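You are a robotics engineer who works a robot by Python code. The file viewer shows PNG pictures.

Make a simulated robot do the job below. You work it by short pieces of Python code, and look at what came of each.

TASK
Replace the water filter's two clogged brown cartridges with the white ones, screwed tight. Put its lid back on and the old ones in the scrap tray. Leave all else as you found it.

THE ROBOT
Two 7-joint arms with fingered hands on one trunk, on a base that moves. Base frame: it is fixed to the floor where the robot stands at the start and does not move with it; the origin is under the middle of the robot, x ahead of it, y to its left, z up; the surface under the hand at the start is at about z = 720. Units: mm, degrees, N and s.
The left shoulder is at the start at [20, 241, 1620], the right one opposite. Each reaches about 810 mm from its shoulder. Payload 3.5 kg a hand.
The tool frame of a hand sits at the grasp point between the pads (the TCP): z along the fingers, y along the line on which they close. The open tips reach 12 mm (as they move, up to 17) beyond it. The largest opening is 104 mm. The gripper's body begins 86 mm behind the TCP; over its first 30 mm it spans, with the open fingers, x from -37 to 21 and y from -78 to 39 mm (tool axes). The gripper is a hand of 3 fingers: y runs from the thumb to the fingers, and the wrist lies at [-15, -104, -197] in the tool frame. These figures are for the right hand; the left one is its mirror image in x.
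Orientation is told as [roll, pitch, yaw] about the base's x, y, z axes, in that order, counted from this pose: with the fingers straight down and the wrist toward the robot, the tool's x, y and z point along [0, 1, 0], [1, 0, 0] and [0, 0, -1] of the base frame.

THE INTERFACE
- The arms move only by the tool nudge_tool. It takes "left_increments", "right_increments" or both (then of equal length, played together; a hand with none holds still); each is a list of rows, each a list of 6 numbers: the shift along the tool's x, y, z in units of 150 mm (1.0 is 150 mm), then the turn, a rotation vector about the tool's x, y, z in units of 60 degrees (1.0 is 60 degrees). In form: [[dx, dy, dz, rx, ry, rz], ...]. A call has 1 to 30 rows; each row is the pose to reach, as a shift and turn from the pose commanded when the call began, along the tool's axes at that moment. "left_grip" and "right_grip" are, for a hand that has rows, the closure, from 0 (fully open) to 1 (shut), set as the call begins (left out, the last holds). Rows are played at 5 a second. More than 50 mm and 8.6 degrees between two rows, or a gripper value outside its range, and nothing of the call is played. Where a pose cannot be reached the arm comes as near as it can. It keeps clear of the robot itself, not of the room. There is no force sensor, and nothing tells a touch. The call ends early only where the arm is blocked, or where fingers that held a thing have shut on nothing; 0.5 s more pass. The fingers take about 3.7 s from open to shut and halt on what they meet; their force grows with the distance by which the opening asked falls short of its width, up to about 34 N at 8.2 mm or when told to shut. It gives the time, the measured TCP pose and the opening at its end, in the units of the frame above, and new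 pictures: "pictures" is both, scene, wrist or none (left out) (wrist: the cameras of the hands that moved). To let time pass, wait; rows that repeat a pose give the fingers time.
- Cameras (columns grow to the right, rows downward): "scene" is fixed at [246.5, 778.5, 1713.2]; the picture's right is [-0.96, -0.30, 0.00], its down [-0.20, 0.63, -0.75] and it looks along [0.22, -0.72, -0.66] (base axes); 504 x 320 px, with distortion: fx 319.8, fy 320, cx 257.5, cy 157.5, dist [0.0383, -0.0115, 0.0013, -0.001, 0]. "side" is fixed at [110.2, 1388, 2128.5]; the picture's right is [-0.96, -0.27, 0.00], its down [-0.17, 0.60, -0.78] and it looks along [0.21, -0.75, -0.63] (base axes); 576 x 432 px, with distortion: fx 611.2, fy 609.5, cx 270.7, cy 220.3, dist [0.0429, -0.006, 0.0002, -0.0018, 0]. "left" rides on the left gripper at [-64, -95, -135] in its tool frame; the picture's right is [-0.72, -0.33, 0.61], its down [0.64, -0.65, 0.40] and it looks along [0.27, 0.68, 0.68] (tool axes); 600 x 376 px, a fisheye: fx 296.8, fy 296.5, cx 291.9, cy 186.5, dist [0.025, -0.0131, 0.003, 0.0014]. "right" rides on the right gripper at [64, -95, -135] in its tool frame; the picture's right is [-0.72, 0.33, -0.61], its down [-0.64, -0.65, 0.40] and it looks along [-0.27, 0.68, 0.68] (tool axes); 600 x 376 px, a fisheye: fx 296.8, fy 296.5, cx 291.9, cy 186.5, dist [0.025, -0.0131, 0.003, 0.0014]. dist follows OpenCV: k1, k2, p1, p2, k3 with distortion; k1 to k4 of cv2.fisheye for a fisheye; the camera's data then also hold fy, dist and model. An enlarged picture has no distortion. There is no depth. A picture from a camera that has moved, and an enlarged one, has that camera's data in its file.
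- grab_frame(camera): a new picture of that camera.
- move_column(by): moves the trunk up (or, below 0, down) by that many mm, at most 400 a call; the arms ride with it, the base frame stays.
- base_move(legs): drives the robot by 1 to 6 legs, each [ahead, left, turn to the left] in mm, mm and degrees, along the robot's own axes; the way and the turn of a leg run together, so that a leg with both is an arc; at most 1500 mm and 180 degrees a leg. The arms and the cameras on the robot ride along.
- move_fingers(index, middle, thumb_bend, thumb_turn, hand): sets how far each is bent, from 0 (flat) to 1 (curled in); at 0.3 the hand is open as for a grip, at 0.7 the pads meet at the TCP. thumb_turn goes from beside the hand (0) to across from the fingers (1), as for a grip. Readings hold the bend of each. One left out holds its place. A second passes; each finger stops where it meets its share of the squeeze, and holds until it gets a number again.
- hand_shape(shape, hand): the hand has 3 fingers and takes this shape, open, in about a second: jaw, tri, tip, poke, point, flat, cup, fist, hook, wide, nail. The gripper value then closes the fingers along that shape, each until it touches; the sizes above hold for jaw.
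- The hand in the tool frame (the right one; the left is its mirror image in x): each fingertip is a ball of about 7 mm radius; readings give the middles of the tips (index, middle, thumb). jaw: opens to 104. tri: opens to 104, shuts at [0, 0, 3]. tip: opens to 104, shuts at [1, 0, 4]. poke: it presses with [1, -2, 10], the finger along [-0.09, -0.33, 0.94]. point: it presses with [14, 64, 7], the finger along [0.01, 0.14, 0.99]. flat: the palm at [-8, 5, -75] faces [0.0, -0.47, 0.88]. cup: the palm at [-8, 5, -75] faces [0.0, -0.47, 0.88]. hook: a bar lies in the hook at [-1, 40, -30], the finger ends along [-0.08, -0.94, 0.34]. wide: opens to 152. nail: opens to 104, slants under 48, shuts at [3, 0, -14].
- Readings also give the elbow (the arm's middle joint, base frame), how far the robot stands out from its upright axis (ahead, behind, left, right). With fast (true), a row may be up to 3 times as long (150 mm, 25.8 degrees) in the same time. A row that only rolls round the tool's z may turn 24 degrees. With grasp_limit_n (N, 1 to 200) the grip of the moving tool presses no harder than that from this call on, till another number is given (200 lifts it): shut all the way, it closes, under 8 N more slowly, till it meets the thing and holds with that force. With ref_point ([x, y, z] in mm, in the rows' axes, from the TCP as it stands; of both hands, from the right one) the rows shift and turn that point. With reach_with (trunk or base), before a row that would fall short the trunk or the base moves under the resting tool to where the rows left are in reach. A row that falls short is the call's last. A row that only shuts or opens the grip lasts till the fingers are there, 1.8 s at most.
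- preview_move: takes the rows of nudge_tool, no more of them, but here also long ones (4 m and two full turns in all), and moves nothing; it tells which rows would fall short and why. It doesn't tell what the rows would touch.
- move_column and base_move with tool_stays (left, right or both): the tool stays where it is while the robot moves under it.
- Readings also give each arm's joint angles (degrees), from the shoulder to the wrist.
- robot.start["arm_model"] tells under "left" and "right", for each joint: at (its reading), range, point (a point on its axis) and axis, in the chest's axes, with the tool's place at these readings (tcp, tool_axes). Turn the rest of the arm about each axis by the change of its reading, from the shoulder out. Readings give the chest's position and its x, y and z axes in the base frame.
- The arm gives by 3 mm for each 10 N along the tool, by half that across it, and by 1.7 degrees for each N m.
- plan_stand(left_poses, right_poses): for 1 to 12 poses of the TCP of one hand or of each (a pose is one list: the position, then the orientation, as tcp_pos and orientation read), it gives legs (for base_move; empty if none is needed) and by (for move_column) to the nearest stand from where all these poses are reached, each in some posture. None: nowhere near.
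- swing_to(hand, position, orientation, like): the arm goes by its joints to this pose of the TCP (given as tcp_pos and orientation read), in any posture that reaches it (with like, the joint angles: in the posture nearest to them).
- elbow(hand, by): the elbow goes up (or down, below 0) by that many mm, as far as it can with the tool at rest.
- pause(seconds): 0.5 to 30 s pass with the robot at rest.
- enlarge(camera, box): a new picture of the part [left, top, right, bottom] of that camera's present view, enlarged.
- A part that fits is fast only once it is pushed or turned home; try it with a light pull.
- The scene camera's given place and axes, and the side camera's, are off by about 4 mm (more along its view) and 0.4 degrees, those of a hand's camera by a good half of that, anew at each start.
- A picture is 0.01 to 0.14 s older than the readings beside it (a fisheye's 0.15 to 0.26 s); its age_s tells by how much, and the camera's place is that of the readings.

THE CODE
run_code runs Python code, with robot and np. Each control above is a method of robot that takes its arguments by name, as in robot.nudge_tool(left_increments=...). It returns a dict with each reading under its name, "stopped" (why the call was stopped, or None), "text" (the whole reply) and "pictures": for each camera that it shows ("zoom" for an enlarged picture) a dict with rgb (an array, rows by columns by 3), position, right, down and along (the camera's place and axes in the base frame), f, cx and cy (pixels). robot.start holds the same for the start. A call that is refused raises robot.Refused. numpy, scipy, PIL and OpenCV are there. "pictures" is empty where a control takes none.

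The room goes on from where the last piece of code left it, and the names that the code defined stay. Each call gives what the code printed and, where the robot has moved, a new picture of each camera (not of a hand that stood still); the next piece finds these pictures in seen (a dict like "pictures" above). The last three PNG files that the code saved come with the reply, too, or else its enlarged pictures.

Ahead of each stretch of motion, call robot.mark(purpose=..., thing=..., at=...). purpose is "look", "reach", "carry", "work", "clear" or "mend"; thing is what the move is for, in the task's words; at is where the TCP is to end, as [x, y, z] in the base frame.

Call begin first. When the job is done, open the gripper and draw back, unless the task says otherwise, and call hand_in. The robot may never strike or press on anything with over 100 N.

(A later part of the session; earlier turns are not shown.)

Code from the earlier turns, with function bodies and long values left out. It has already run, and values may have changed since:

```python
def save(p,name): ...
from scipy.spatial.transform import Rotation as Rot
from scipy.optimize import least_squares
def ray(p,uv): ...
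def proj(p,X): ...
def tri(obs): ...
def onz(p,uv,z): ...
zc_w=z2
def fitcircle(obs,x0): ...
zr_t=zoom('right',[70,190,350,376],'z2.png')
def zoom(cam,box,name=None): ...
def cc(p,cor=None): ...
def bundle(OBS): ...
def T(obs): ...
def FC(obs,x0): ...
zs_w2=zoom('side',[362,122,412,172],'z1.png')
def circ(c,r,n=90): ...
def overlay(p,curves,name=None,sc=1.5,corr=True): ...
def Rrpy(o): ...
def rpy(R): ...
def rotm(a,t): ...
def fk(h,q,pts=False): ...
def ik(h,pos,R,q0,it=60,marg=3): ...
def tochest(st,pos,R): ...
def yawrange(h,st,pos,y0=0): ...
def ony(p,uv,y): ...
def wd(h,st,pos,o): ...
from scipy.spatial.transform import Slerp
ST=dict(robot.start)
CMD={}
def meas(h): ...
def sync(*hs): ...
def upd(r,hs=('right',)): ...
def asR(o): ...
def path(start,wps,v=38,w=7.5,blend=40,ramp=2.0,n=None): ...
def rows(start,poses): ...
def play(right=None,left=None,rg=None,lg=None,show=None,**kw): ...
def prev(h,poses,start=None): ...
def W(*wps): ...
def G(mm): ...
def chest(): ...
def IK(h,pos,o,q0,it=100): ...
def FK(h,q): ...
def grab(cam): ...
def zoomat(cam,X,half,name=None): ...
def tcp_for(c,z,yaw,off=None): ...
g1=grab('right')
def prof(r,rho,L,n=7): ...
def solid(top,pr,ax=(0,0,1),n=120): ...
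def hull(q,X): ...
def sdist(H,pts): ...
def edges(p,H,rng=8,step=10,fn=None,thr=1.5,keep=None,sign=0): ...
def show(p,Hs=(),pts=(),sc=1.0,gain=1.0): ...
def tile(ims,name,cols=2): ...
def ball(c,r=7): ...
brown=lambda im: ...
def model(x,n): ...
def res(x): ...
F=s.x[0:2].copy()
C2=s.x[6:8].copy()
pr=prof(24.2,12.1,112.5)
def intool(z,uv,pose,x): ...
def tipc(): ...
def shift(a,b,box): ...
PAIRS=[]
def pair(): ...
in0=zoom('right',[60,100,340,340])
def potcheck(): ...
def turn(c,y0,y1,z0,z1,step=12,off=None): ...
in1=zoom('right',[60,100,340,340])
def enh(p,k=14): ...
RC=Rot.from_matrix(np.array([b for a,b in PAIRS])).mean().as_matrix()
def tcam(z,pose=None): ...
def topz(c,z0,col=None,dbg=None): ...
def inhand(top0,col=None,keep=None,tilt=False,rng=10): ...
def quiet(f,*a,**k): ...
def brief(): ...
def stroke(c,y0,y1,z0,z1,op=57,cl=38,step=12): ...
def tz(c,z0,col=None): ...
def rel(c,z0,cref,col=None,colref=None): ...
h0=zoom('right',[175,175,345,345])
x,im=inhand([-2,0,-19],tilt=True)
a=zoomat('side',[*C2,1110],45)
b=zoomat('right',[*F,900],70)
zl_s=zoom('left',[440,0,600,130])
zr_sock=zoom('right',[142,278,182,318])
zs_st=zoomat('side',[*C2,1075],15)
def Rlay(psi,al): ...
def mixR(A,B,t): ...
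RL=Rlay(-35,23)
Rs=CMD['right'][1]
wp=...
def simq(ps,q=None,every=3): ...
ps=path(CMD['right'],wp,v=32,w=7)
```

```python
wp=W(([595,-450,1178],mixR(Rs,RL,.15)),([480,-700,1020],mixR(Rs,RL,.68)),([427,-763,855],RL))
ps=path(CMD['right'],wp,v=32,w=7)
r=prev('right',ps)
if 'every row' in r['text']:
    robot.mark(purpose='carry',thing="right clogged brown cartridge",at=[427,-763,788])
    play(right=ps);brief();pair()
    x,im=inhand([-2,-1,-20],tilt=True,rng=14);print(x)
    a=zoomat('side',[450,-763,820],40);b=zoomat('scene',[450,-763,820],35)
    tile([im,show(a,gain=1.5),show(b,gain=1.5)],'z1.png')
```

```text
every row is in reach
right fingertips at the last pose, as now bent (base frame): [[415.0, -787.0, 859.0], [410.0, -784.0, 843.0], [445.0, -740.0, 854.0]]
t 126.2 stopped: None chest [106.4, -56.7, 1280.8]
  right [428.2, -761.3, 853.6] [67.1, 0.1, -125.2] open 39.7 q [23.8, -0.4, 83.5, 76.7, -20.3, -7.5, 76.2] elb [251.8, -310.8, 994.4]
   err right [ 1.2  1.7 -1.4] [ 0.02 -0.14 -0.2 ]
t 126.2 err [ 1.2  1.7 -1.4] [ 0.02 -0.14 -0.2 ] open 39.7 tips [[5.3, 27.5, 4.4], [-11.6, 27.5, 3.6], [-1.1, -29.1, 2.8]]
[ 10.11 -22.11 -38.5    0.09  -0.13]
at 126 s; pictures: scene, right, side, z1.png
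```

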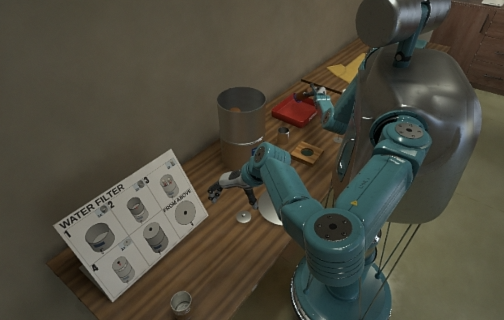

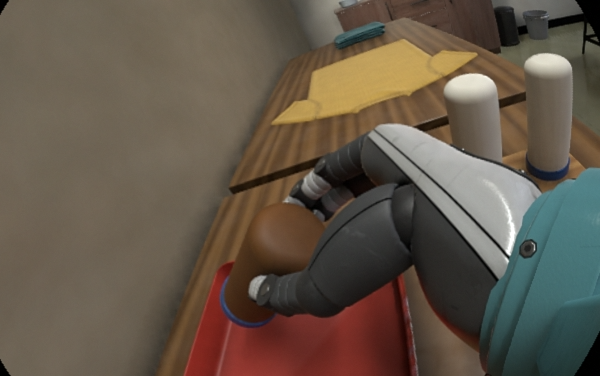

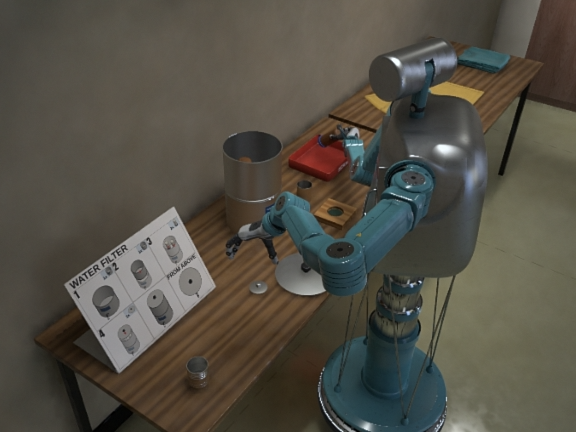

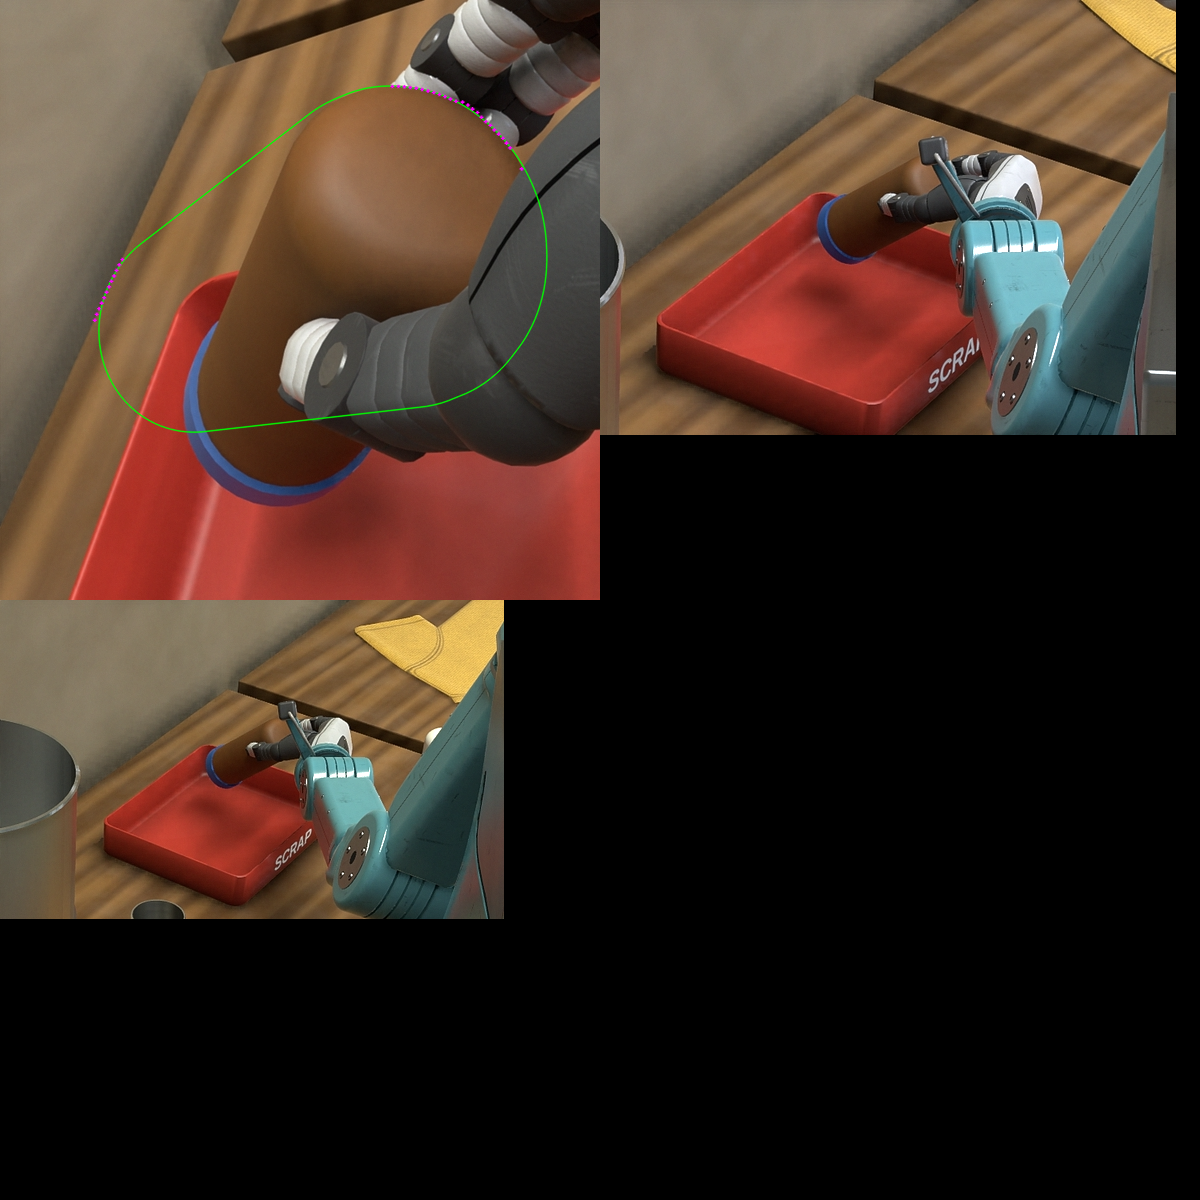

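```python
zr_w1=zoom('right',[435,40,585,190]);POSE_w1=CMD['right']
play(right=path(CMD['right'],W(([425,-761,810],RL),([420,-757,785],RL)),v=11,blend=8));brief();pair()
zr_w2=zoom('right',[420,0,600,180]);POSE_w2=CMD['right']
a=zoomat('side',[450,-763,800],40)
tile([show(zr_w1),show(zr_w2),show(a,gain=1.5),show(zoom('right',[175,175,345,345]),gain=1.4)],'z1.png')
```

```text
t 128.5 stopped: None chest [106.2, -56.5, 1280.8]
  right [418.3, -755.5, 785.7] [67.3, -0.1, -125.1] open 39.9 q [23.9, 4.5, 89.5, 56.7, -20.3, 8.8, 74.2] elb [252.8, -336.9, 999.2]
   err right [-1.7  1.5  0.7] [-0.25 -0.19 -0.1 ]
t 128.5 err [-1.7  1.5  0.7] [-0.25 -0.19 -0.1 ] open 39.9 tips [[6.8, 27.5, 3.5], [-11.1, 26.0, 4.0], [1.9, -29.8, 1.8]]
at 129 s; pictures: scene, right, side, z1.png
```

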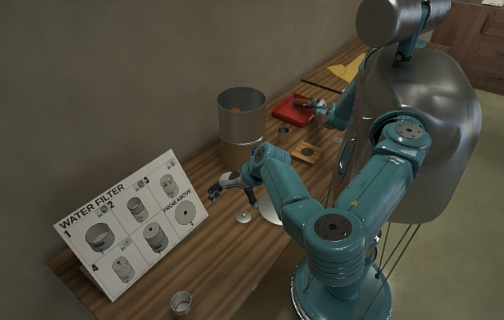

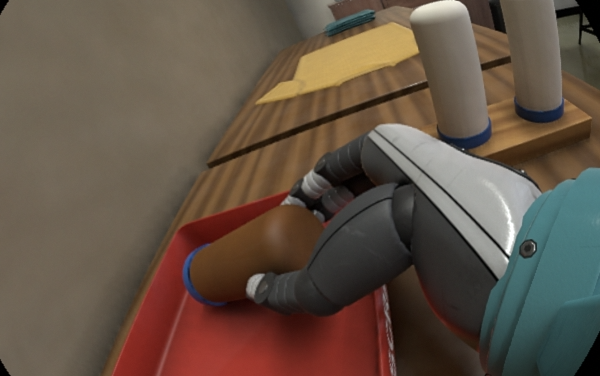

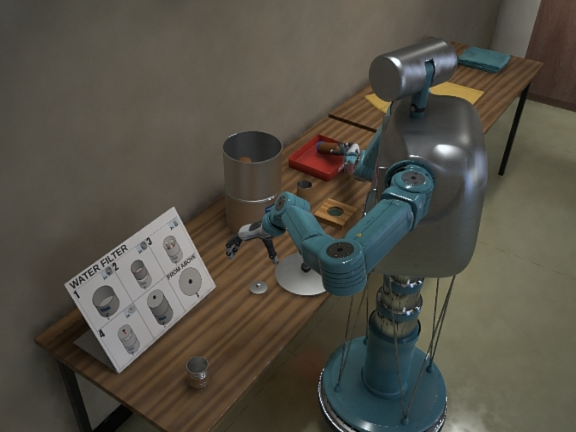

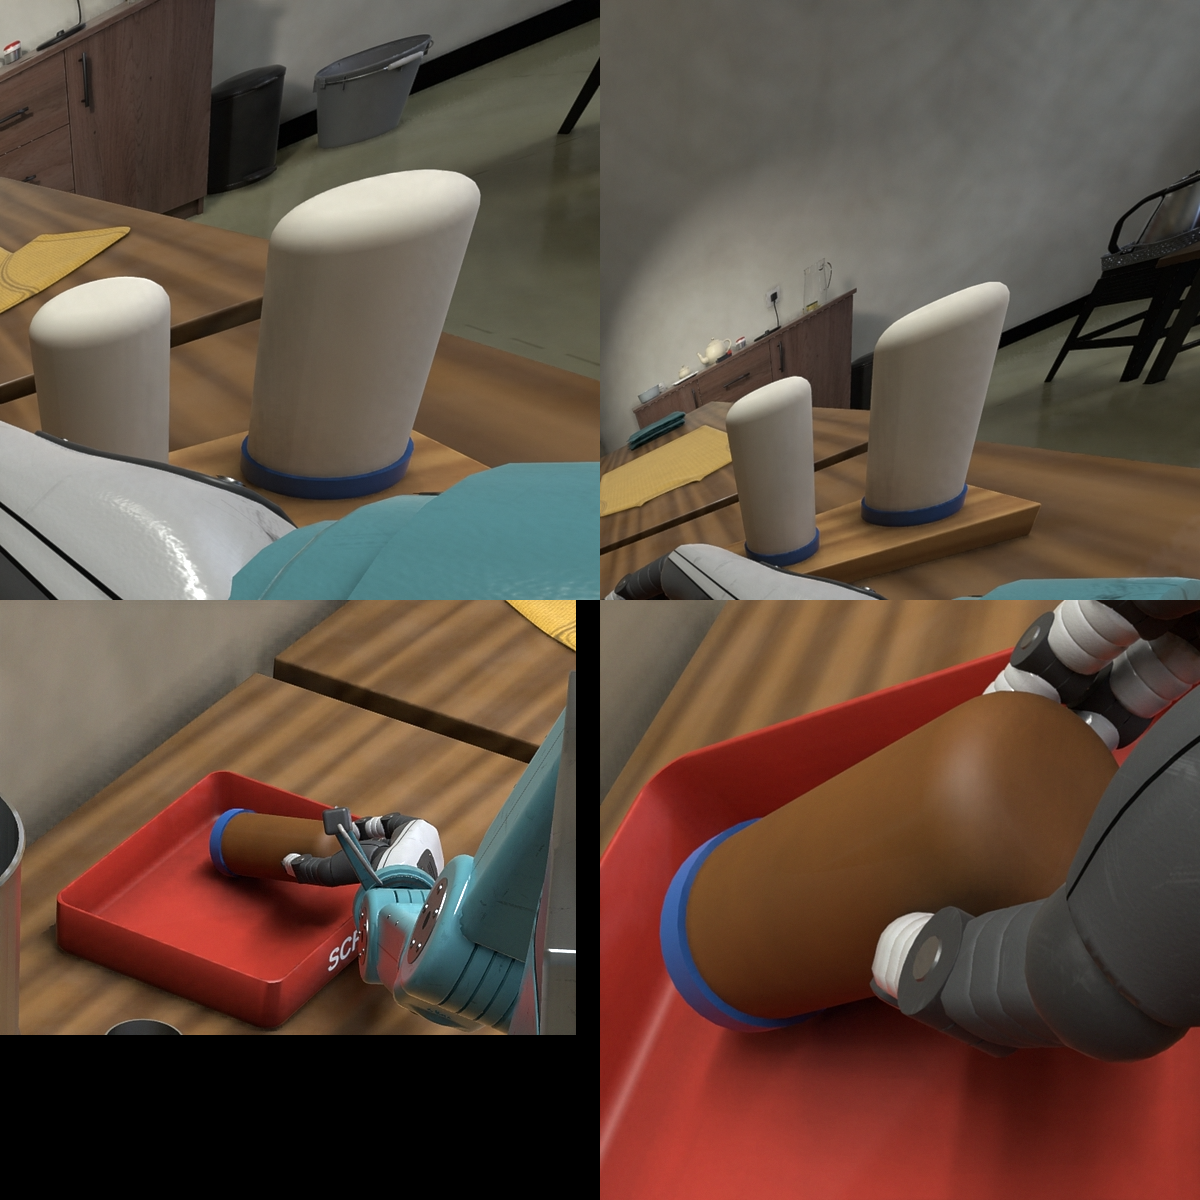

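```python
robot.mark(purpose='clear',thing="right clogged brown cartridge",at=[410,-755,900])
play(right=[CMD['right']],rg=G(68))
white=lambda im:im.min(2)*1.0-0.5*(im.max(2)-im.min(2))
WA=np.array([235.4,-824.4,858.5]);WB=np.array([153,-794,858.5])
views=[(zr_w1,tcam(zr_w1,POSE_w1)),(zr_w2,tcam(zr_w2,POSE_w2)),(zs_w2,cc(zs_w2)),(zc_w,cc(zc_w)),(zr_t,cc(zr_t))]
def fitcart(views,x0,col,rngs=(10,5),thr=3,tilt=False):
    x=np.array(list(x0[:3])+(list(x0[3:5]) if len(x0)>3 else [0,0.]))
    M=lambda x:solid(x[:3],pr,[x[3],x[4],1])
    for rg in rngs:
        Es=[edges(z,hull(q,M(x)),rg,8,fn=col,sign=-1,thr=thr) for z,q in views]
        s=least_squares(lambda x:np.concatenate([sdist(hull(q,M(x)),e) for (z,q),e in zip(views,Es) if len(e)]+[x[3:]*(3 if tilt else 1e5)]),x,loss='soft_l1');x=s.x
    return x,[show(z,[hull(q,M(x))],[e],gain=1.2) for (z,q),e in zip(views,Es)]
xa,ia=fitcart(views,WA,white);xb,ib=fitcart([views[i] for i in (0,1,3)],WB,white);print(xa,xb)
tile([ia[0],ia[1],ia[4],ib[0],ib[2],show(zoomat('side',[450,-763,800],40),gain=1.5)],'z1.png',3)
WA=xa[:3];WB=xb[:3]
for yw in (-70,-50,-30):
    prev('right',W(([410,-755,890],RL),([280,-800,930],[10,0,yw-10]),tcp_for(WA,890,yw),tcp_for(WA,838,yw),tcp_for(WA,900,yw),([450,-620,1150],[0,0,-40]),tcp_for(C2,1180,-30),tcp_for(C2,1000,-40),tcp_for(C2,1000,30),tcp_for(C2,1000,105)))
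```

```text
t 129.9 stopped: None chest [106.3, -56.6, 1280.8]
  right [418.6, -755.9, 785.8] [67.1, 0.0, -125.2] open 68.8 q [24.0, 4.5, 89.5, 56.7, -20.4, 8.6, 74.1] elb [252.8, -336.9, 999.2]
   err right [-1.4  1.1  0.8] [-0.06 -0.08 -0.2 ]
[ 233.46 -821.2   861.93   -0.     -0.  ] [ 150.52 -792.39  862.32    0.     -0.  ]
right hand would fall short: row 10 (row 10: joint 2, 7 at its end (1 is at the shoulder); short by 1.0 mm and 73.0 degrees; another posture of the arm reaches the last pose; with reach_with the robot looks for a place from which the rows are in reach)
right fingertips at the last pose, as now bent (base frame): [[607.0, -294.0, 996.0], [623.0, -290.0, 996.0], [634.0, -374.0, 997.0]]
right hand would fall short: row 10 (row 10: joint 2, 7 at its end (1 is at the shoulder); short by 1.0 mm and 74.0 degrees; another posture of the arm reaches the last pose; with reach_with the robot looks for a place from which the rows are in reach)
right fingertips at the last pose, as now bent (base frame): [[607.0, -294.0, 996.0], [623.0, -290.0, 996.0], [634.0, -374.0, 997.0]]
right hand would fall short: row 10 (row 10: joint 1, 7 at its end (1 is at the shoulder); short by 1.0 mm and 205.0 degrees; another posture of the arm reaches the last pose; with reach_with the robot looks for a place from which the rows are in reach)
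right fingertips at the last pose, as now bent (base frame): [[607.0, -294.0, 996.0], [623.0, -290.0, 996.0], [634.0, -374.0, 997.0]]
at 130 s; pictures: scene, right, side, z1.png
```

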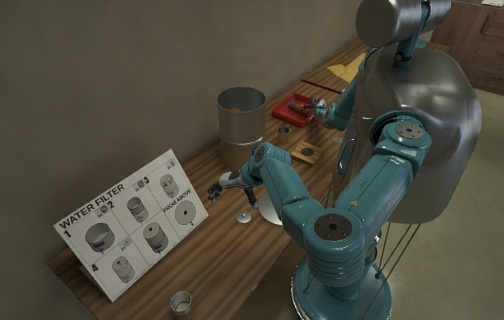

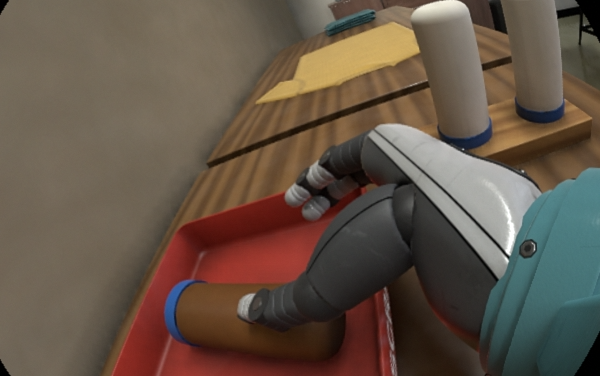

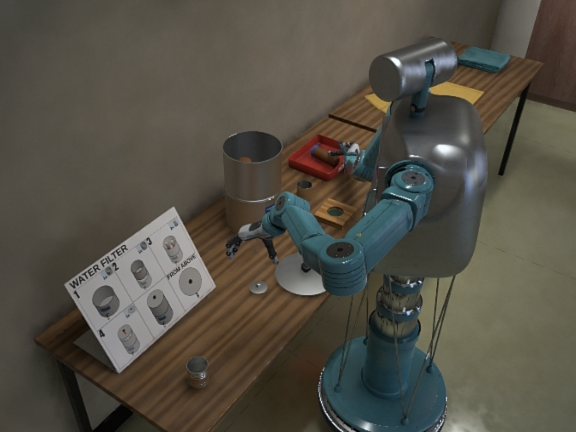

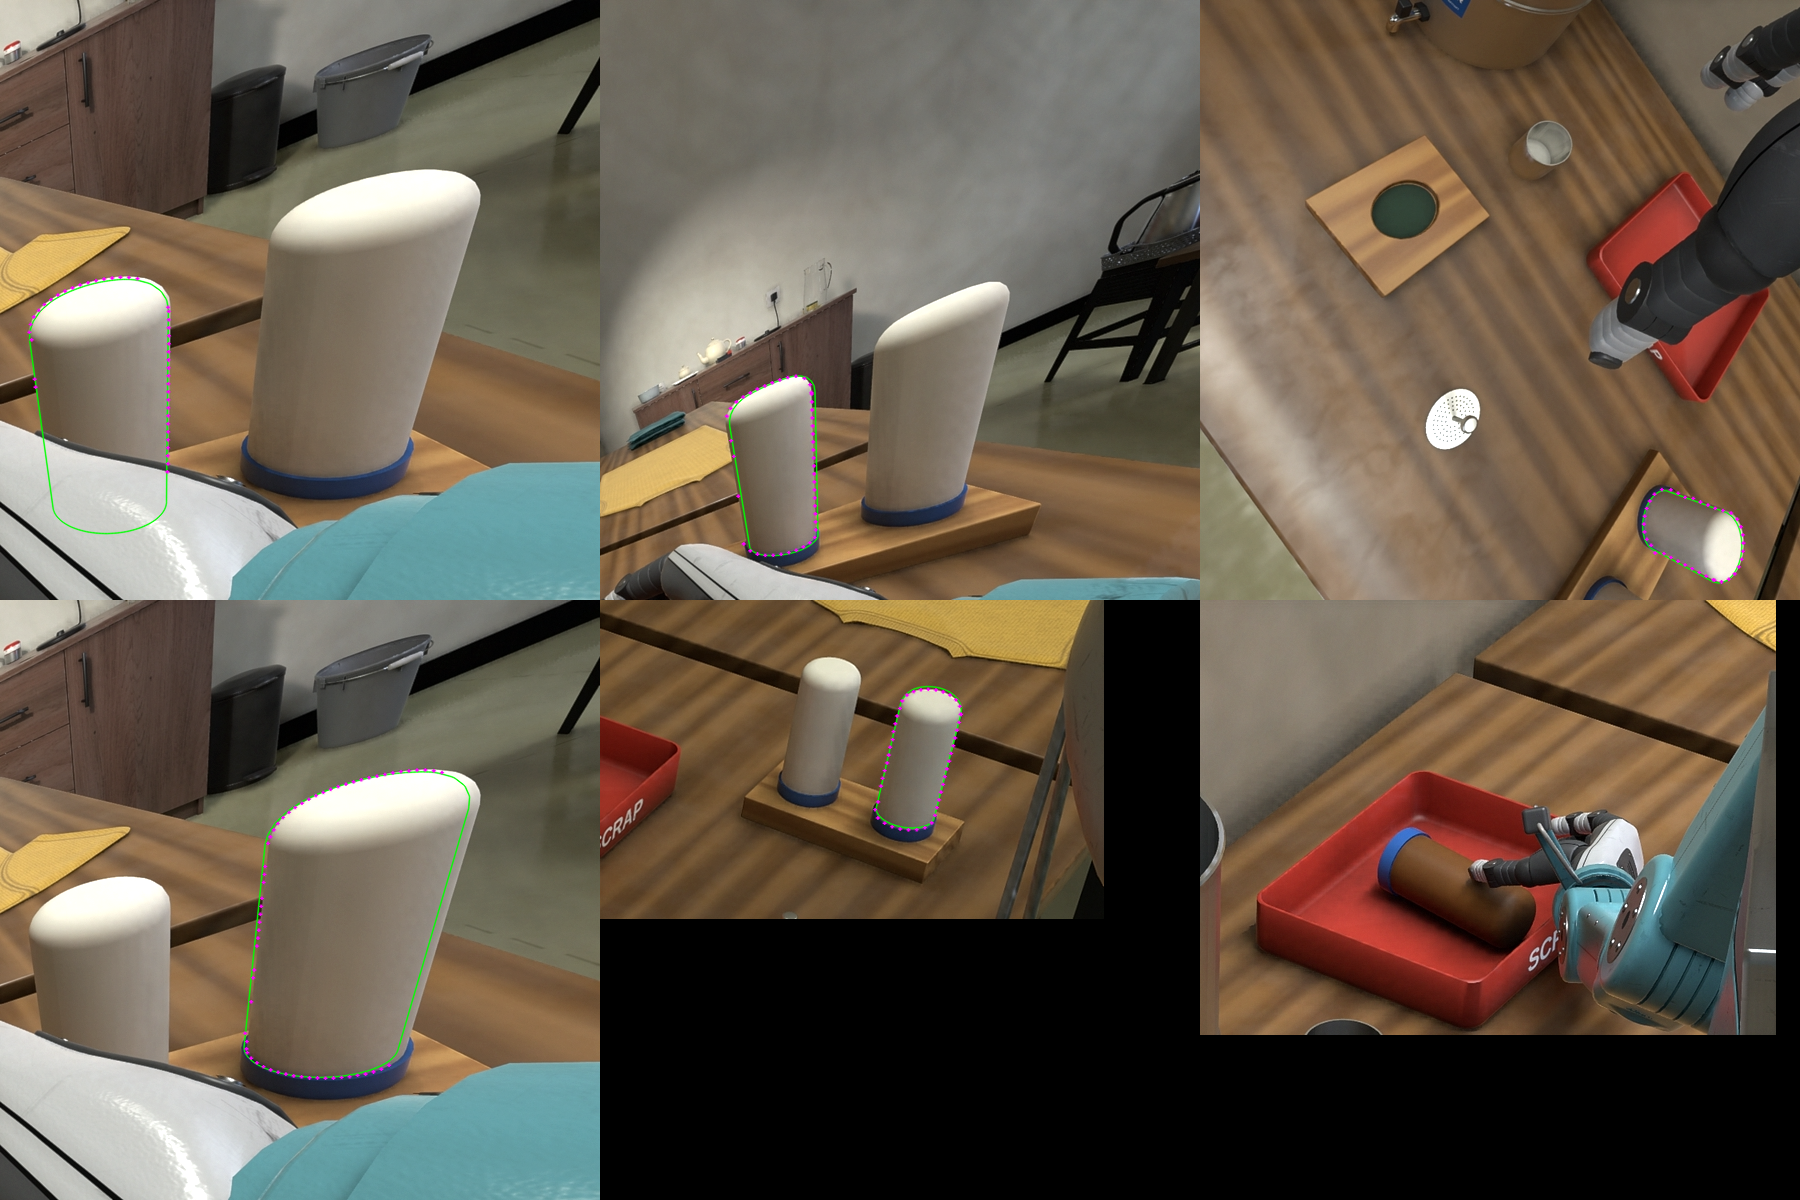

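```python
def pv(wp):
    r=robot.preview_move(right_increments=rows(CMD['right'],wp));return r['text'].split('\n')[0][:140]
for yw in (-110,-90,-70):
  for via in ([([480,-700,1020],[0,0,-70]),([600,-480,1178],[0,0,-40])],[([450,-720,950],[0,0,-80]),([600,-560,1050],[0,0,-60]),([625,-480,1178],[0,0,-40])],[([520,-720,1100],[0,0,-70]),([625,-500,1178],[0,0,-50])]):
    print(yw,len(via),pv(W(([410,-755,890],RL),([280,-800,930],[10,0,yw-5]),tcp_for(WA,890,yw),tcp_for(WA,838,yw),tcp_for(WA,890,yw),*via,tcp_for(C2,1180,-30),tcp_for(C2,1060,-20),tcp_for(C2,1000,30),tcp_for(C2,1000,105),tcp_for(C2,1000,-40))))
```

```text
-110 2 right hand would fall short: row 11, 12 (row 11: joint 2, 7 at its end (1 is at the shoulder); short by 2.0 mm and 74.0 degrees; another pos
-110 3 right hand would fall short: row 12, 13 (row 12: joint 2, 7 at its end (1 is at the shoulder); short by 2.0 mm and 74.0 degrees; another pos
-110 2 right hand would fall short: row 11, 12 (row 11: joint 2, 7 at its end (1 is at the shoulder); short by 1.0 mm and 73.0 degrees; another pos
-90 2 right hand would fall short: row 11, 12 (row 11: joint 2, 7 at its end (1 is at the shoulder); short by 1.0 mm and 73.0 degrees; another pos
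-90 3 right hand would fall short: row 12, 13 (row 12: joint 2, 7 at its end (1 is at the shoulder); short by 1.0 mm and 73.0 degrees; another pos
-90 2 right hand would fall short: row 11, 12 (row 11: joint 2, 7 at its end (1 is at the shoulder); short by 1.0 mm and 73.0 degrees; another pos
-70 2 right hand would fall short: row 11, 12 (row 11: joint 2, 7 at its end (1 is at the shoulder); short by 1.0 mm and 73.0 degrees; another pos
-70 3 right hand would fall short: row 12, 13 (row 12: joint 2, 7 at its end (1 is at the shoulder); short by 1.0 mm and 73.0 degrees; another pos
-70 2 right hand would fall short: row 11, 12 (row 11: joint 2, 7 at its end (1 is at the shoulder); short by 1.0 mm and 73.0 degrees; another pos
at 130 s; pictures: scene, side
```

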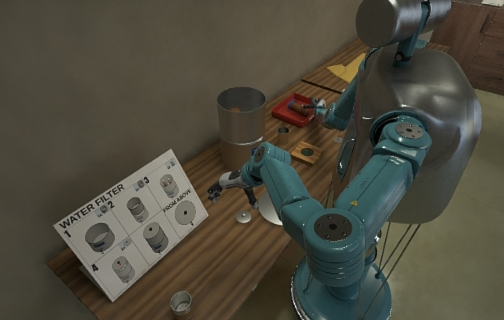

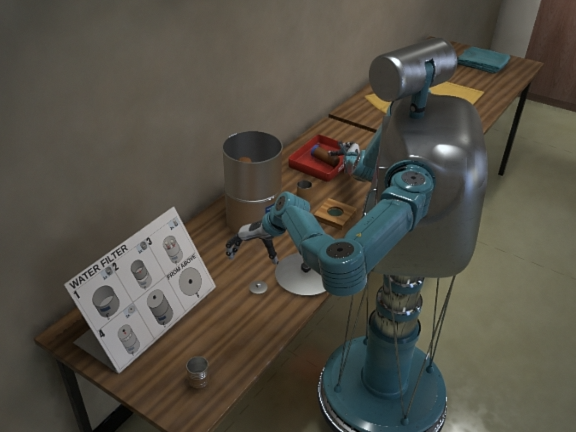

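```python
qF=np.array([110.3,63.6,-92.3,107.9,72,-75.1,51.5])
q1,ok=IK('right',[410,-755,900],RL,ST['right_joint angles']);print('up',q1,ok)
for yw in (-70,-40,-10):
  for seed in ([25,40,20,60,-20,-70,100],[30,60,-20,60,0,-50,100],[40,70,-60,60,0,-50,100],[30,30,40,60,0,-70,40]):
    q,ok=IK('right',tcp_for(WA,930,yw)[0],[0,0,yw],seed)
    print(yw,ok,np.round(q),'elb',np.round(FK('right',q)[2][3]),[np.round(FK('right',q1+(q-q1)*t)[0]).tolist() for t in (.25,.5,.75)])
for yw in (-40,-10,10):
    print(yw,pv(W(([410,-755,890],RL),([330,-790,930],[20,0,-70]),tcp_for(WA,890,yw),tcp_for(WA,838,yw),tcp_for(WA,890,yw),([450,-620,950],[0,0,yw]),([550,-480,1150],[0,0,0]),tcp_for(C2,1180,0),tcp_for(C2,1000,30),tcp_for(C2,1000,105),tcp_for(C2,1000,-40))))
for yw in (-70,):
  for y2 in (-70,-40,0):
    print(yw,y2,pv(W(([410,-755,890],RL),([330,-790,930],[20,0,-90]),tcp_for(WA,890,yw),tcp_for(WA,838,yw),tcp_for(WA,890,yw),([450,-620,930],[0,0,y2]),([540,-470,950],[0,0,y2]),([570,-450,1170],[0,0,y2/2]),tcp_for(C2,1180,0),tcp_for(C2,1000,30),tcp_for(C2,1000,105),tcp_for(C2,1000,-40))))
```

```text
up [ 19.23  -3.55  78.84  91.13 -17.25 -18.77  77.73] True
-70 True [-45.  38.  68.  87.  42. -60.  30.] elb [   4. -515. 1128.] [[337.0, -806.0, 897.0], [288.0, -835.0, 910.0], [259.0, -840.0, 924.0]]
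-70 True [  26.  113. -100.   87.  -10.  -10.  167.] elb [ 134. -586. 1363.] [[671.0, -664.0, 1193.0], [750.0, -477.0, 1150.0], [610.0, -565.0, 931.0]]
-70 True [  34.  114. -104.   87.    7.  -10.  147.] elb [ 119. -586. 1359.] [[681.0, -654.0, 1207.0], [758.0, -465.0, 1170.0], [623.0, -568.0, 951.0]]
-70 True [-17.  31.  80.  87.  25. -74.   6.] elb [  80. -480. 1050.] [[349.0, -794.0, 881.0], [299.0, -818.0, 882.0], [262.0, -826.0, 900.0]]
-40 True [-61.  44.  66.  75.  83. -43. -15.] elb [  -8. -537. 1185.] [[332.0, -809.0, 891.0], [280.0, -839.0, 904.0], [251.0, -842.0, 921.0]]
-40 True [  86.  124. -123.   75.  -52.   18.  152.] elb [  21. -570. 1286.] [[700.0, -634.0, 1330.0], [766.0, -459.0, 1373.0], [668.0, -650.0, 1163.0]]
-40 True [  78.  121. -123.   75.  -31.   15.  137.] elb [  36. -576. 1303.] [[706.0, -630.0, 1304.0], [775.0, -453.0, 1326.0], [669.0, -634.0, 1115.0]]
-40 True [-23.  36.  84.  75.  50. -73. -30.] elb [  63. -502. 1075.] [[341.0, -795.0, 864.0], [287.0, -818.0, 860.0], [252.0, -826.0, 885.0]]
-10 True [-55.  52.  65.  53. 110. -60. -66.] elb [  34. -560. 1186.] [[343.0, -799.0, 851.0], [283.0, -819.0, 844.0], [240.0, -823.0, 876.0]]
-10 True [ 112.  124. -122.   53.  -50.   52.  108.] elb [  35. -570. 1220.] [[709.0, -631.0, 1366.0], [755.0, -491.0, 1451.0], [639.0, -724.0, 1261.0]]
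-10 True [ 107.  122. -125.   53.  -41.   50.  105.] elb [  39. -574. 1233.] [[716.0, -624.0, 1350.0], [767.0, -481.0, 1419.0], [651.0, -709.0, 1228.0]]
-10 True [-25.  47.  85.  54.  67. -82. -67.] elb [  78. -541. 1117.] [[339.0, -795.0, 834.0], [279.0, -813.0, 822.0], [241.0, -820.0, 860.0]]
-40 right hand would fall short: row 10, 11 (row 10: joint 2, 7 at its end (1 is at the shoulder); short by 1.0 mm and 74.0 degrees; another pos
-10 right hand would fall short: row 10, 11 (row 10: joint 2, 7 at its end (1 is at the shoulder); short by 1.0 mm and 73.0 degrees; another pos
10 right hand would fall short: row 3, 4, 5, 10, 11 (row 3: the arm is stretched; short by 7.0 mm and 5.0 degrees; another posture of the arm r
-70 -70 right hand would fall short: row 11, 12 (row 11: joint 2, 7 at its end (1 is at the shoulder); short by 1.0 mm and 74.0 degrees; another pos
-70 -40 right hand would fall short: row 11, 12 (row 11: joint 2, 7 at its end (1 is at the shoulder); short by 0.0 mm and 74.0 degrees; another pos
-70 0 right hand would fall short: row 11, 12 (row 11: joint 2, 7 at its end (1 is at the shoulder); short by 2.0 mm and 74.0 degrees; another pos
at 130 s; pictures: scene, side
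```

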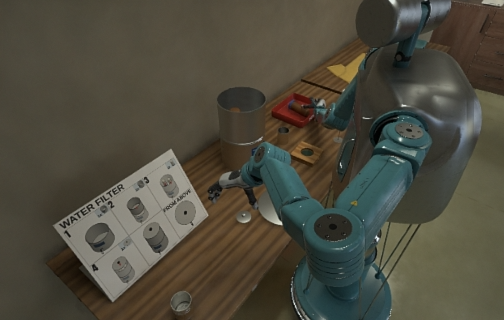

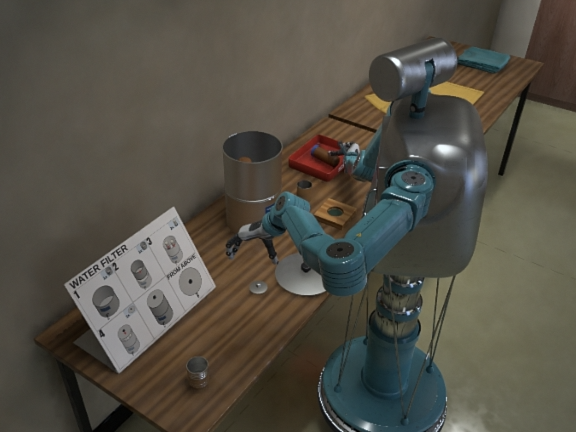

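```python
for yw in (-90,-60,-30):
  for via in ([380,-880,900],[500,-830,920],[560,-760,920]):
    print(yw,via,pv(W(([410,-755,890],RL),([330,-790,900],[20,0,-90]),tcp_for(WA,890,yw),tcp_for(WA,838,yw),tcp_for(WA,870,yw),(via,[0,0,yw]),([620,-650,1020],[0,0,yw]),([640,-480,1175],[0,0,-40]),tcp_for(C2,1180,0),tcp_for(C2,1000,30),tcp_for(C2,1000,105),tcp_for(C2,1000,-40))))
for sa in ([-45,38,68,87,42,-60,30],[-17,31,80,87,25,-74,6]):
  qa,_=IK('right',tcp_for(WA,930,-70)[0],[0,0,-70],sa)
  for sb in ([59,39,-24,107,44,-104,30],[90,59,-78,107,67,-77,48],[35,40,0,107,44,-104,0]):
    qb,ok=IK('right',tcp_for(C2,1200,0)[0],[0,0,0],sb)
    print(ok,np.round(qb),[(np.round(FK('right',qa+(qb-qa)*t)[0]).tolist(),round(np.degrees(np.arccos(-FK('right',qa+(qb-qa)*t)[1][2,2])))) for t in (.25,.5,.75,.9)])
```

```text
-90 [380, -880, 900] right hand would fall short: row 11, 12 (row 11: joint 2, 7 at its end (1 is at the shoulder); short by 1.0 mm and 73.0 degrees; another pos
-90 [500, -830, 920] right hand would fall short: row 11, 12 (row 11: joint 2, 7 at its end (1 is at the shoulder); short by 1.0 mm and 73.0 degrees; another pos
-90 [560, -760, 920] right hand would fall short: row 11, 12 (row 11: joint 2, 7 at its end (1 is at the shoulder); short by 1.0 mm and 73.0 degrees; another pos
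-60 [380, -880, 900] right hand would fall short: row 11, 12 (row 11: joint 2, 7 at its end (1 is at the shoulder); short by 1.0 mm and 73.0 degrees; another pos
-60 [500, -830, 920] right hand would fall short: row 11, 12 (row 11: joint 2, 7 at its end (1 is at the shoulder); short by 1.0 mm and 73.0 degrees; another pos
-60 [560, -760, 920] right hand would fall short: row 11, 12 (row 11: joint 2, 7 at its end (1 is at the shoulder); short by 1.0 mm and 73.0 degrees; another pos
-30 [380, -880, 900] right hand would fall short: row 6, 11, 12 (row 6: the arm is stretched; short by 14.0 mm and 0.0 degrees; another posture of the arm reache
-30 [500, -830, 920] right hand would fall short: row 11, 12 (row 11: joint 2, 7 at its end (1 is at the shoulder); short by 1.0 mm and 74.0 degrees; another pos
-30 [560, -760, 920] right hand would fall short: row 11, 12 (row 11: joint 2, 7 at its end (1 is at the shoulder); short by 1.0 mm and 74.0 degrees; another pos
True [  65.   41.  -21.  106.   46. -111.   31.] [([421.0, -665.0, 886.0], 18), ([562.0, -511.0, 956.0], 24), ([626.0, -394.0, 1078.0], 17), ([631.0, -350.0, 1152.0], 8)]
True [ 99.  62. -73. 106.  70. -85.  47.] [([517.0, -603.0, 913.0], 24), ([648.0, -408.0, 1035.0], 27), ([657.0, -315.0, 1140.0], 16), ([640.0, -314.0, 1180.0], 6)]
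True [  64.   40.  -20.  106.   45. -112.   30.] [([418.0, -666.0, 885.0], 18), ([559.0, -513.0, 953.0], 24), ([624.0, -396.0, 1075.0], 17), ([631.0, -351.0, 1151.0], 8)]
True [  65.   41.  -21.  106.   46. -111.   31.] [([463.0, -691.0, 951.0], 14), ([599.0, -540.0, 1040.0], 19), ([641.0, -411.0, 1135.0], 14), ([636.0, -356.0, 1178.0], 6)]
True [ 99.  62. -73. 106.  70. -85.  47.] [([567.0, -647.0, 1016.0], 20), ([687.0, -442.0, 1156.0], 24), ([674.0, -326.0, 1214.0], 15), ([647.0, -317.0, 1210.0], 6)]
True [  64.   40.  -20.  106.   45. -112.   30.] [([460.0, -692.0, 948.0], 14), ([595.0, -542.0, 1036.0], 19), ([640.0, -412.0, 1131.0], 14), ([636.0, -357.0, 1176.0], 6)]
at 130 s; pictures: scene, side
```

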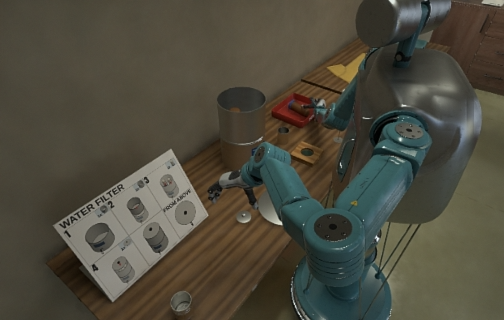

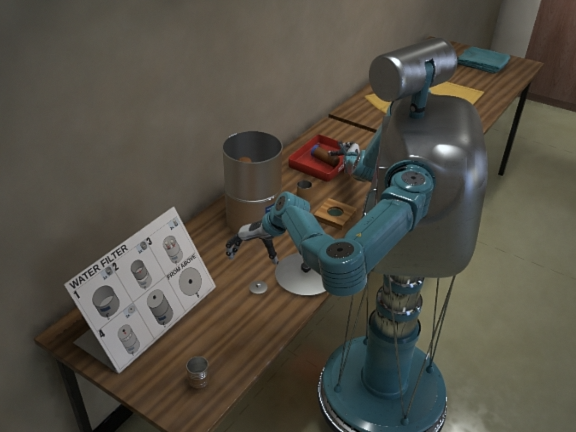

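```python
Rw=Rrpy([0,0,-80])
wp=W(([415,-757,880],RL),([330,-795,925],mixR(RL,Rw,.6)),tcp_for(WA,895,-80))
ps=path(CMD['right'],wp,v=32,w=7.5,blend=50)
r=prev('right',ps)
robot.mark(purpose='reach',thing="first white cartridge",at=tcp_for(WA,840,-80)[0].tolist())
play(right=ps,rg=G(62));pair()
za=zoomat('right',WA-[0,0,40],85);POSE_a=CMD['right']
xa2,ia=fitcart([(za,tcam(za,POSE_a))],WA,white);print(xa2)
xa3,ib=fitcart([(za,tcam(za,POSE_a))]+[views[i] for i in (0,2,3)],WA,white);print(xa3)
tile([ia[0],ib[0]],'z1.png')
print(pv(W(tcp_for(WA,838,-80),tcp_for(WA,890,-80),([480,-700,1020],[0,0,-70]),([600,-480,1178],[0,0,-40]),tcp_for(C2,1180,0),tcp_for(C2,1000,30),tcp_for(C2,1000,105),tcp_for(C2,1000,-40))))
```

```text
every row is in reach
right fingertips at the last pose, as now bent (base frame): [[247.0, -860.0, 891.0], [231.0, -863.0, 891.0], [227.0, -778.0, 892.0]]
t 133.9 stopped: None chest [106.1, -57.5, 1280.9]
  right [234.6, -819.6, 894.6] [-0.1, -0.2, -79.8] open 63.8 q [-30.8, 33.6, 66.3, 84.6, 26.0, -64.9, 33.2] elb [37.9, -495.1, 1079.6]
   err right [-0.39  1.64 -0.4 ] [-0.21  0.06  0.2 ]
[ 229.88 -821.15  863.77   -0.     -0.  ]
[ 233.19 -820.49  862.45    0.     -0.  ]
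right hand would fall short: row 7, 8 (row 7: joint 3, 6, 7 at its end (1 is at the shoulder); short by 1.0 mm and 83.0 degrees; another pos
at 134 s; pictures: scene, right, side, z1.png
```

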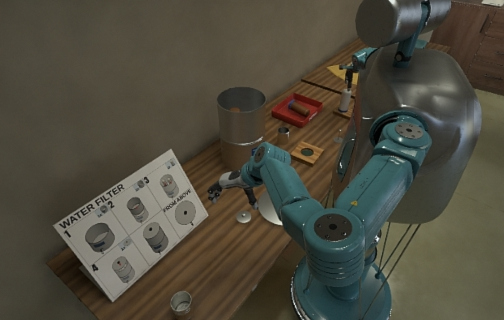

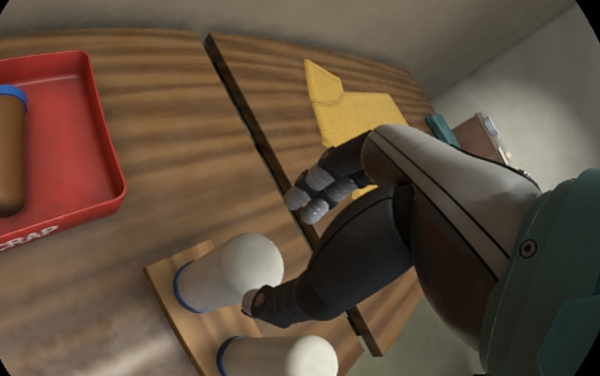

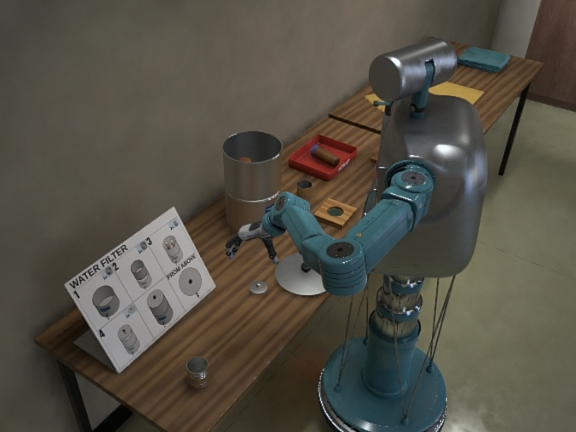

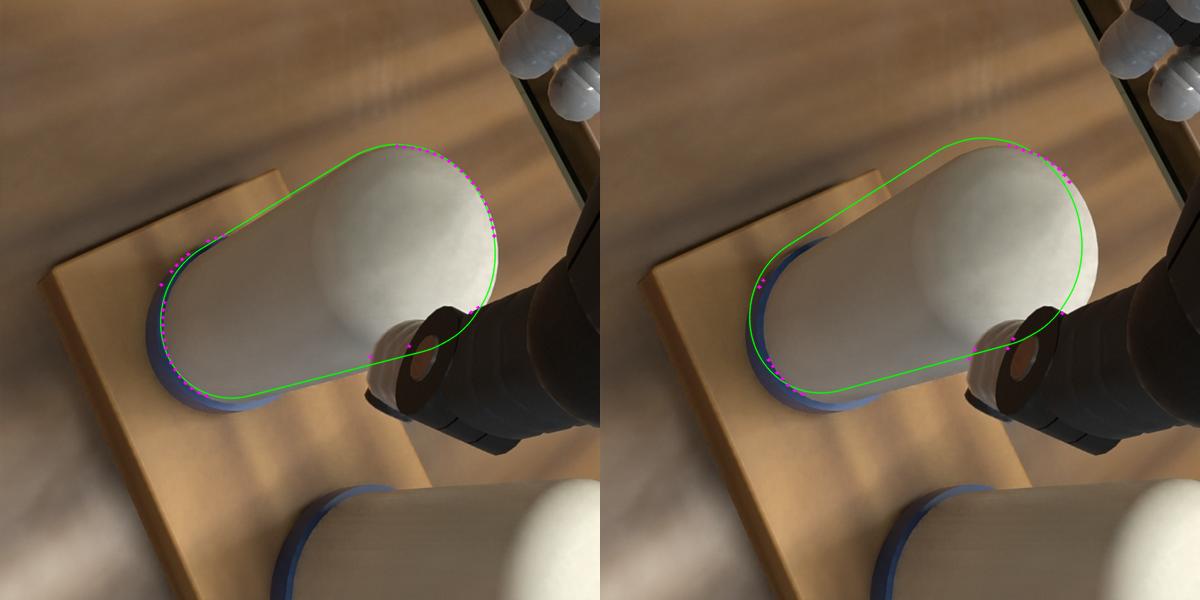

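```python
def chroma(im):
    s=im.sum(2)+20;return -300*np.abs((im[...,0]-im[...,2])/s-0.05)
def fitcart(views,x0,col,rngs=(10,5),thr=1.2,tilt=False,zprior=None,keep=None):
    x=np.array(list(x0[:3])+(list(x0[3:5]) if len(x0)>3 else [0,0.]))
    M=lambda x:solid(x[:3],pr,[x[3],x[4],1])
    for rg in rngs:
        Es=[edges(z,hull(q,M(x)),rg,7,fn=col,sign=-1 if col else 0,thr=thr,keep=keep) for z,q in views]
        s=least_squares(lambda x:np.concatenate([sdist(hull(q,M(x)),e) for (z,q),e in zip(views,Es) if len(e)]+[x[3:]*(3 if tilt else 1e6)]+([[(x[2]-zprior)*300]] if zprior else [])),x,loss='soft_l1',f_scale=.5);x=s.x
    return x,[show(z,[hull(q,M(x))],[e],gain=1.2) for (z,q),e in zip(views,Es)]
kp=lambda u,v:not(u>360 and v>300)
x1,i1=fitcart([(za,tcam(za,POSE_a))],xa2,chroma,keep=kp);print(x1)
x2,i2=fitcart([(za,tcam(za,POSE_a))],x1,None,rngs=(4,3),keep=kp,tilt=True);print(x2,x2[3:]*57.3)
x3,i3=fitcart([(za,cc(za))],x1,chroma,keep=kp);print(x3)
print('in tool',POSE_a[1].T@(x1[:3]-POSE_a[0]))
tile([i1[0],i2[0]],'z1.png')
print(np.mean([a for a,b in PAIRS],0),len(PAIRS));RC2=Rot.from_matrix(np.array([b for a,b in PAIRS])).mean().as_matrix();print(np.degrees(Rot.from_matrix(RC.T@RC2).as_rotvec()))
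```

```text
[ 228.9  -820.2   865.29    0.     -0.  ]
[ 230.16 -819.07  866.44    0.01    0.01] [0.79 0.49]
[ 229.32 -819.56  864.7     0.     -0.  ]
in tool [-5.83 -2.08 29.71]
[  64.03  -94.03 -135.23] 31
[-0.06  0.03  0.02]
at 134 s; pictures: z1.png
```

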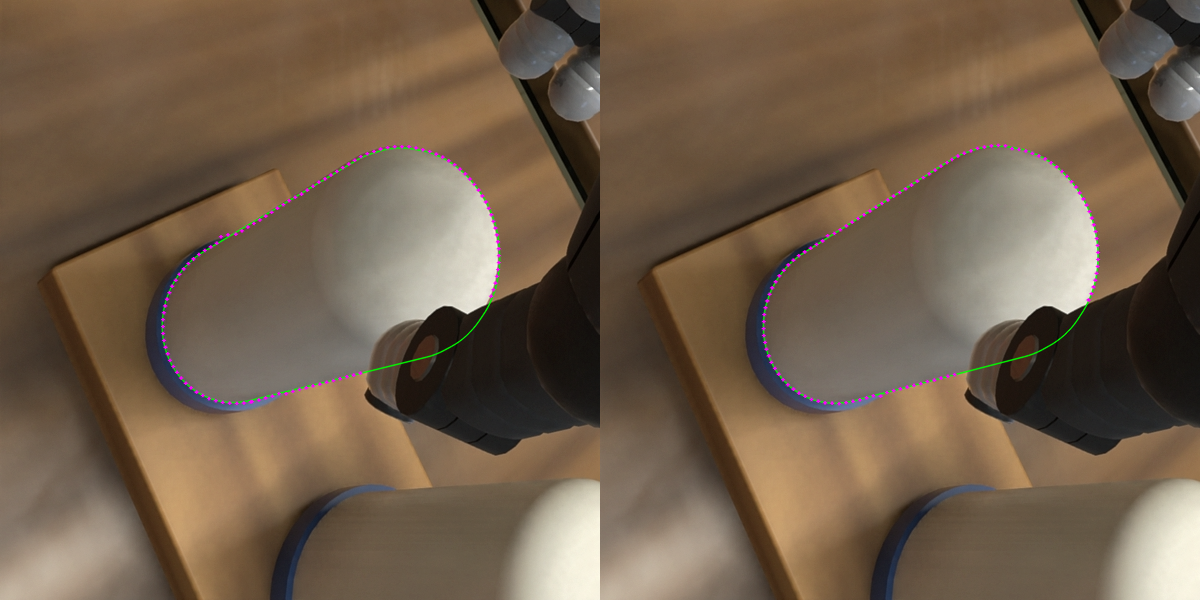

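```python
def fittool(z,x0,col,rngs=(10,4),keep=None,tilt=False,thr=1.2):
    q=tcam(z);x=np.array(list(x0[:3])+(list(x0[3:5]) if len(x0)>3 else [0,0.]));M=lambda x:solid(x[:3],pr,[x[3],x[4],-1])
    g=tcam(g1)
    def kp(u,v):
        o,d=ray(q,(u,v));a,b=proj(g,o+100*d)[0]
        return not((a>240 and b>268) or a>318 or (a>300 and b>235))
    for rg in rngs:
        e=edges(z,hull(q,M(x)),rg,7,fn=col,sign=-1 if col else 0,thr=thr,keep=kp)
        s=least_squares(lambda x:np.concatenate([sdist(hull(q,M(x)),e),x[3:]*(3 if tilt else 1e6)]),x,loss='soft_l1',f_scale=.5);x=s.x
    return x,show(z,[hull(q,M(x))],[e],gain=1.3)
print('brown ref',fittool(in0,[-1.5,-.3,-17],brown,thr=4)[0],fittool(in1,[-1.5,-.3,-17],brown,thr=4)[0],fittool(in0,[-1.5,-.3,-17],brown,thr=4,tilt=True)[0]*[1,1,1,57,57])
WAc=np.array([229.2,-821.0])
play(right=path(CMD['right'],[tcp_for(WAc,875,-80),tcp_for(WAc,842,-80)],v=14,blend=8));pair()
zb=zoom('right',[175,175,345,345]);POSE_b=CMD['right']
x,im=fittool(zb,[-1.5,-.3,-21],chroma);print(x);x2,im2=fittool(zb,x,None,rngs=(4,3),tilt=True);print(x2*[1,1,1,57,57])
tile([im,im2],'z1.png')
```

```text
brown ref [ -2.69   0.35 -17.06   0.     0.  ] [ -3.1   -0.05 -16.49   0.     0.  ] [ -2.43   0.51 -16.74   0.28   0.06]
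t 135.5 stopped: None chest [106.1, -57.6, 1280.9]
  right [230.6, -820.1, 841.7] [-0.1, -0.1, -79.8] open 63.8 q [-27.1, 31.9, 62.2, 76.5, 23.5, -56.3, 32.1] elb [47.5, -485.9, 1063.2]
   err right [-0.13  0.93 -0.3 ] [-0.12  0.08  0.2 ]
[  0.89  -2.31 -21.6   -0.    -0.  ]
[  2.13  -4.26 -23.17   0.6   -0.84]
at 135 s; pictures: scene, right, side, z1.png
```

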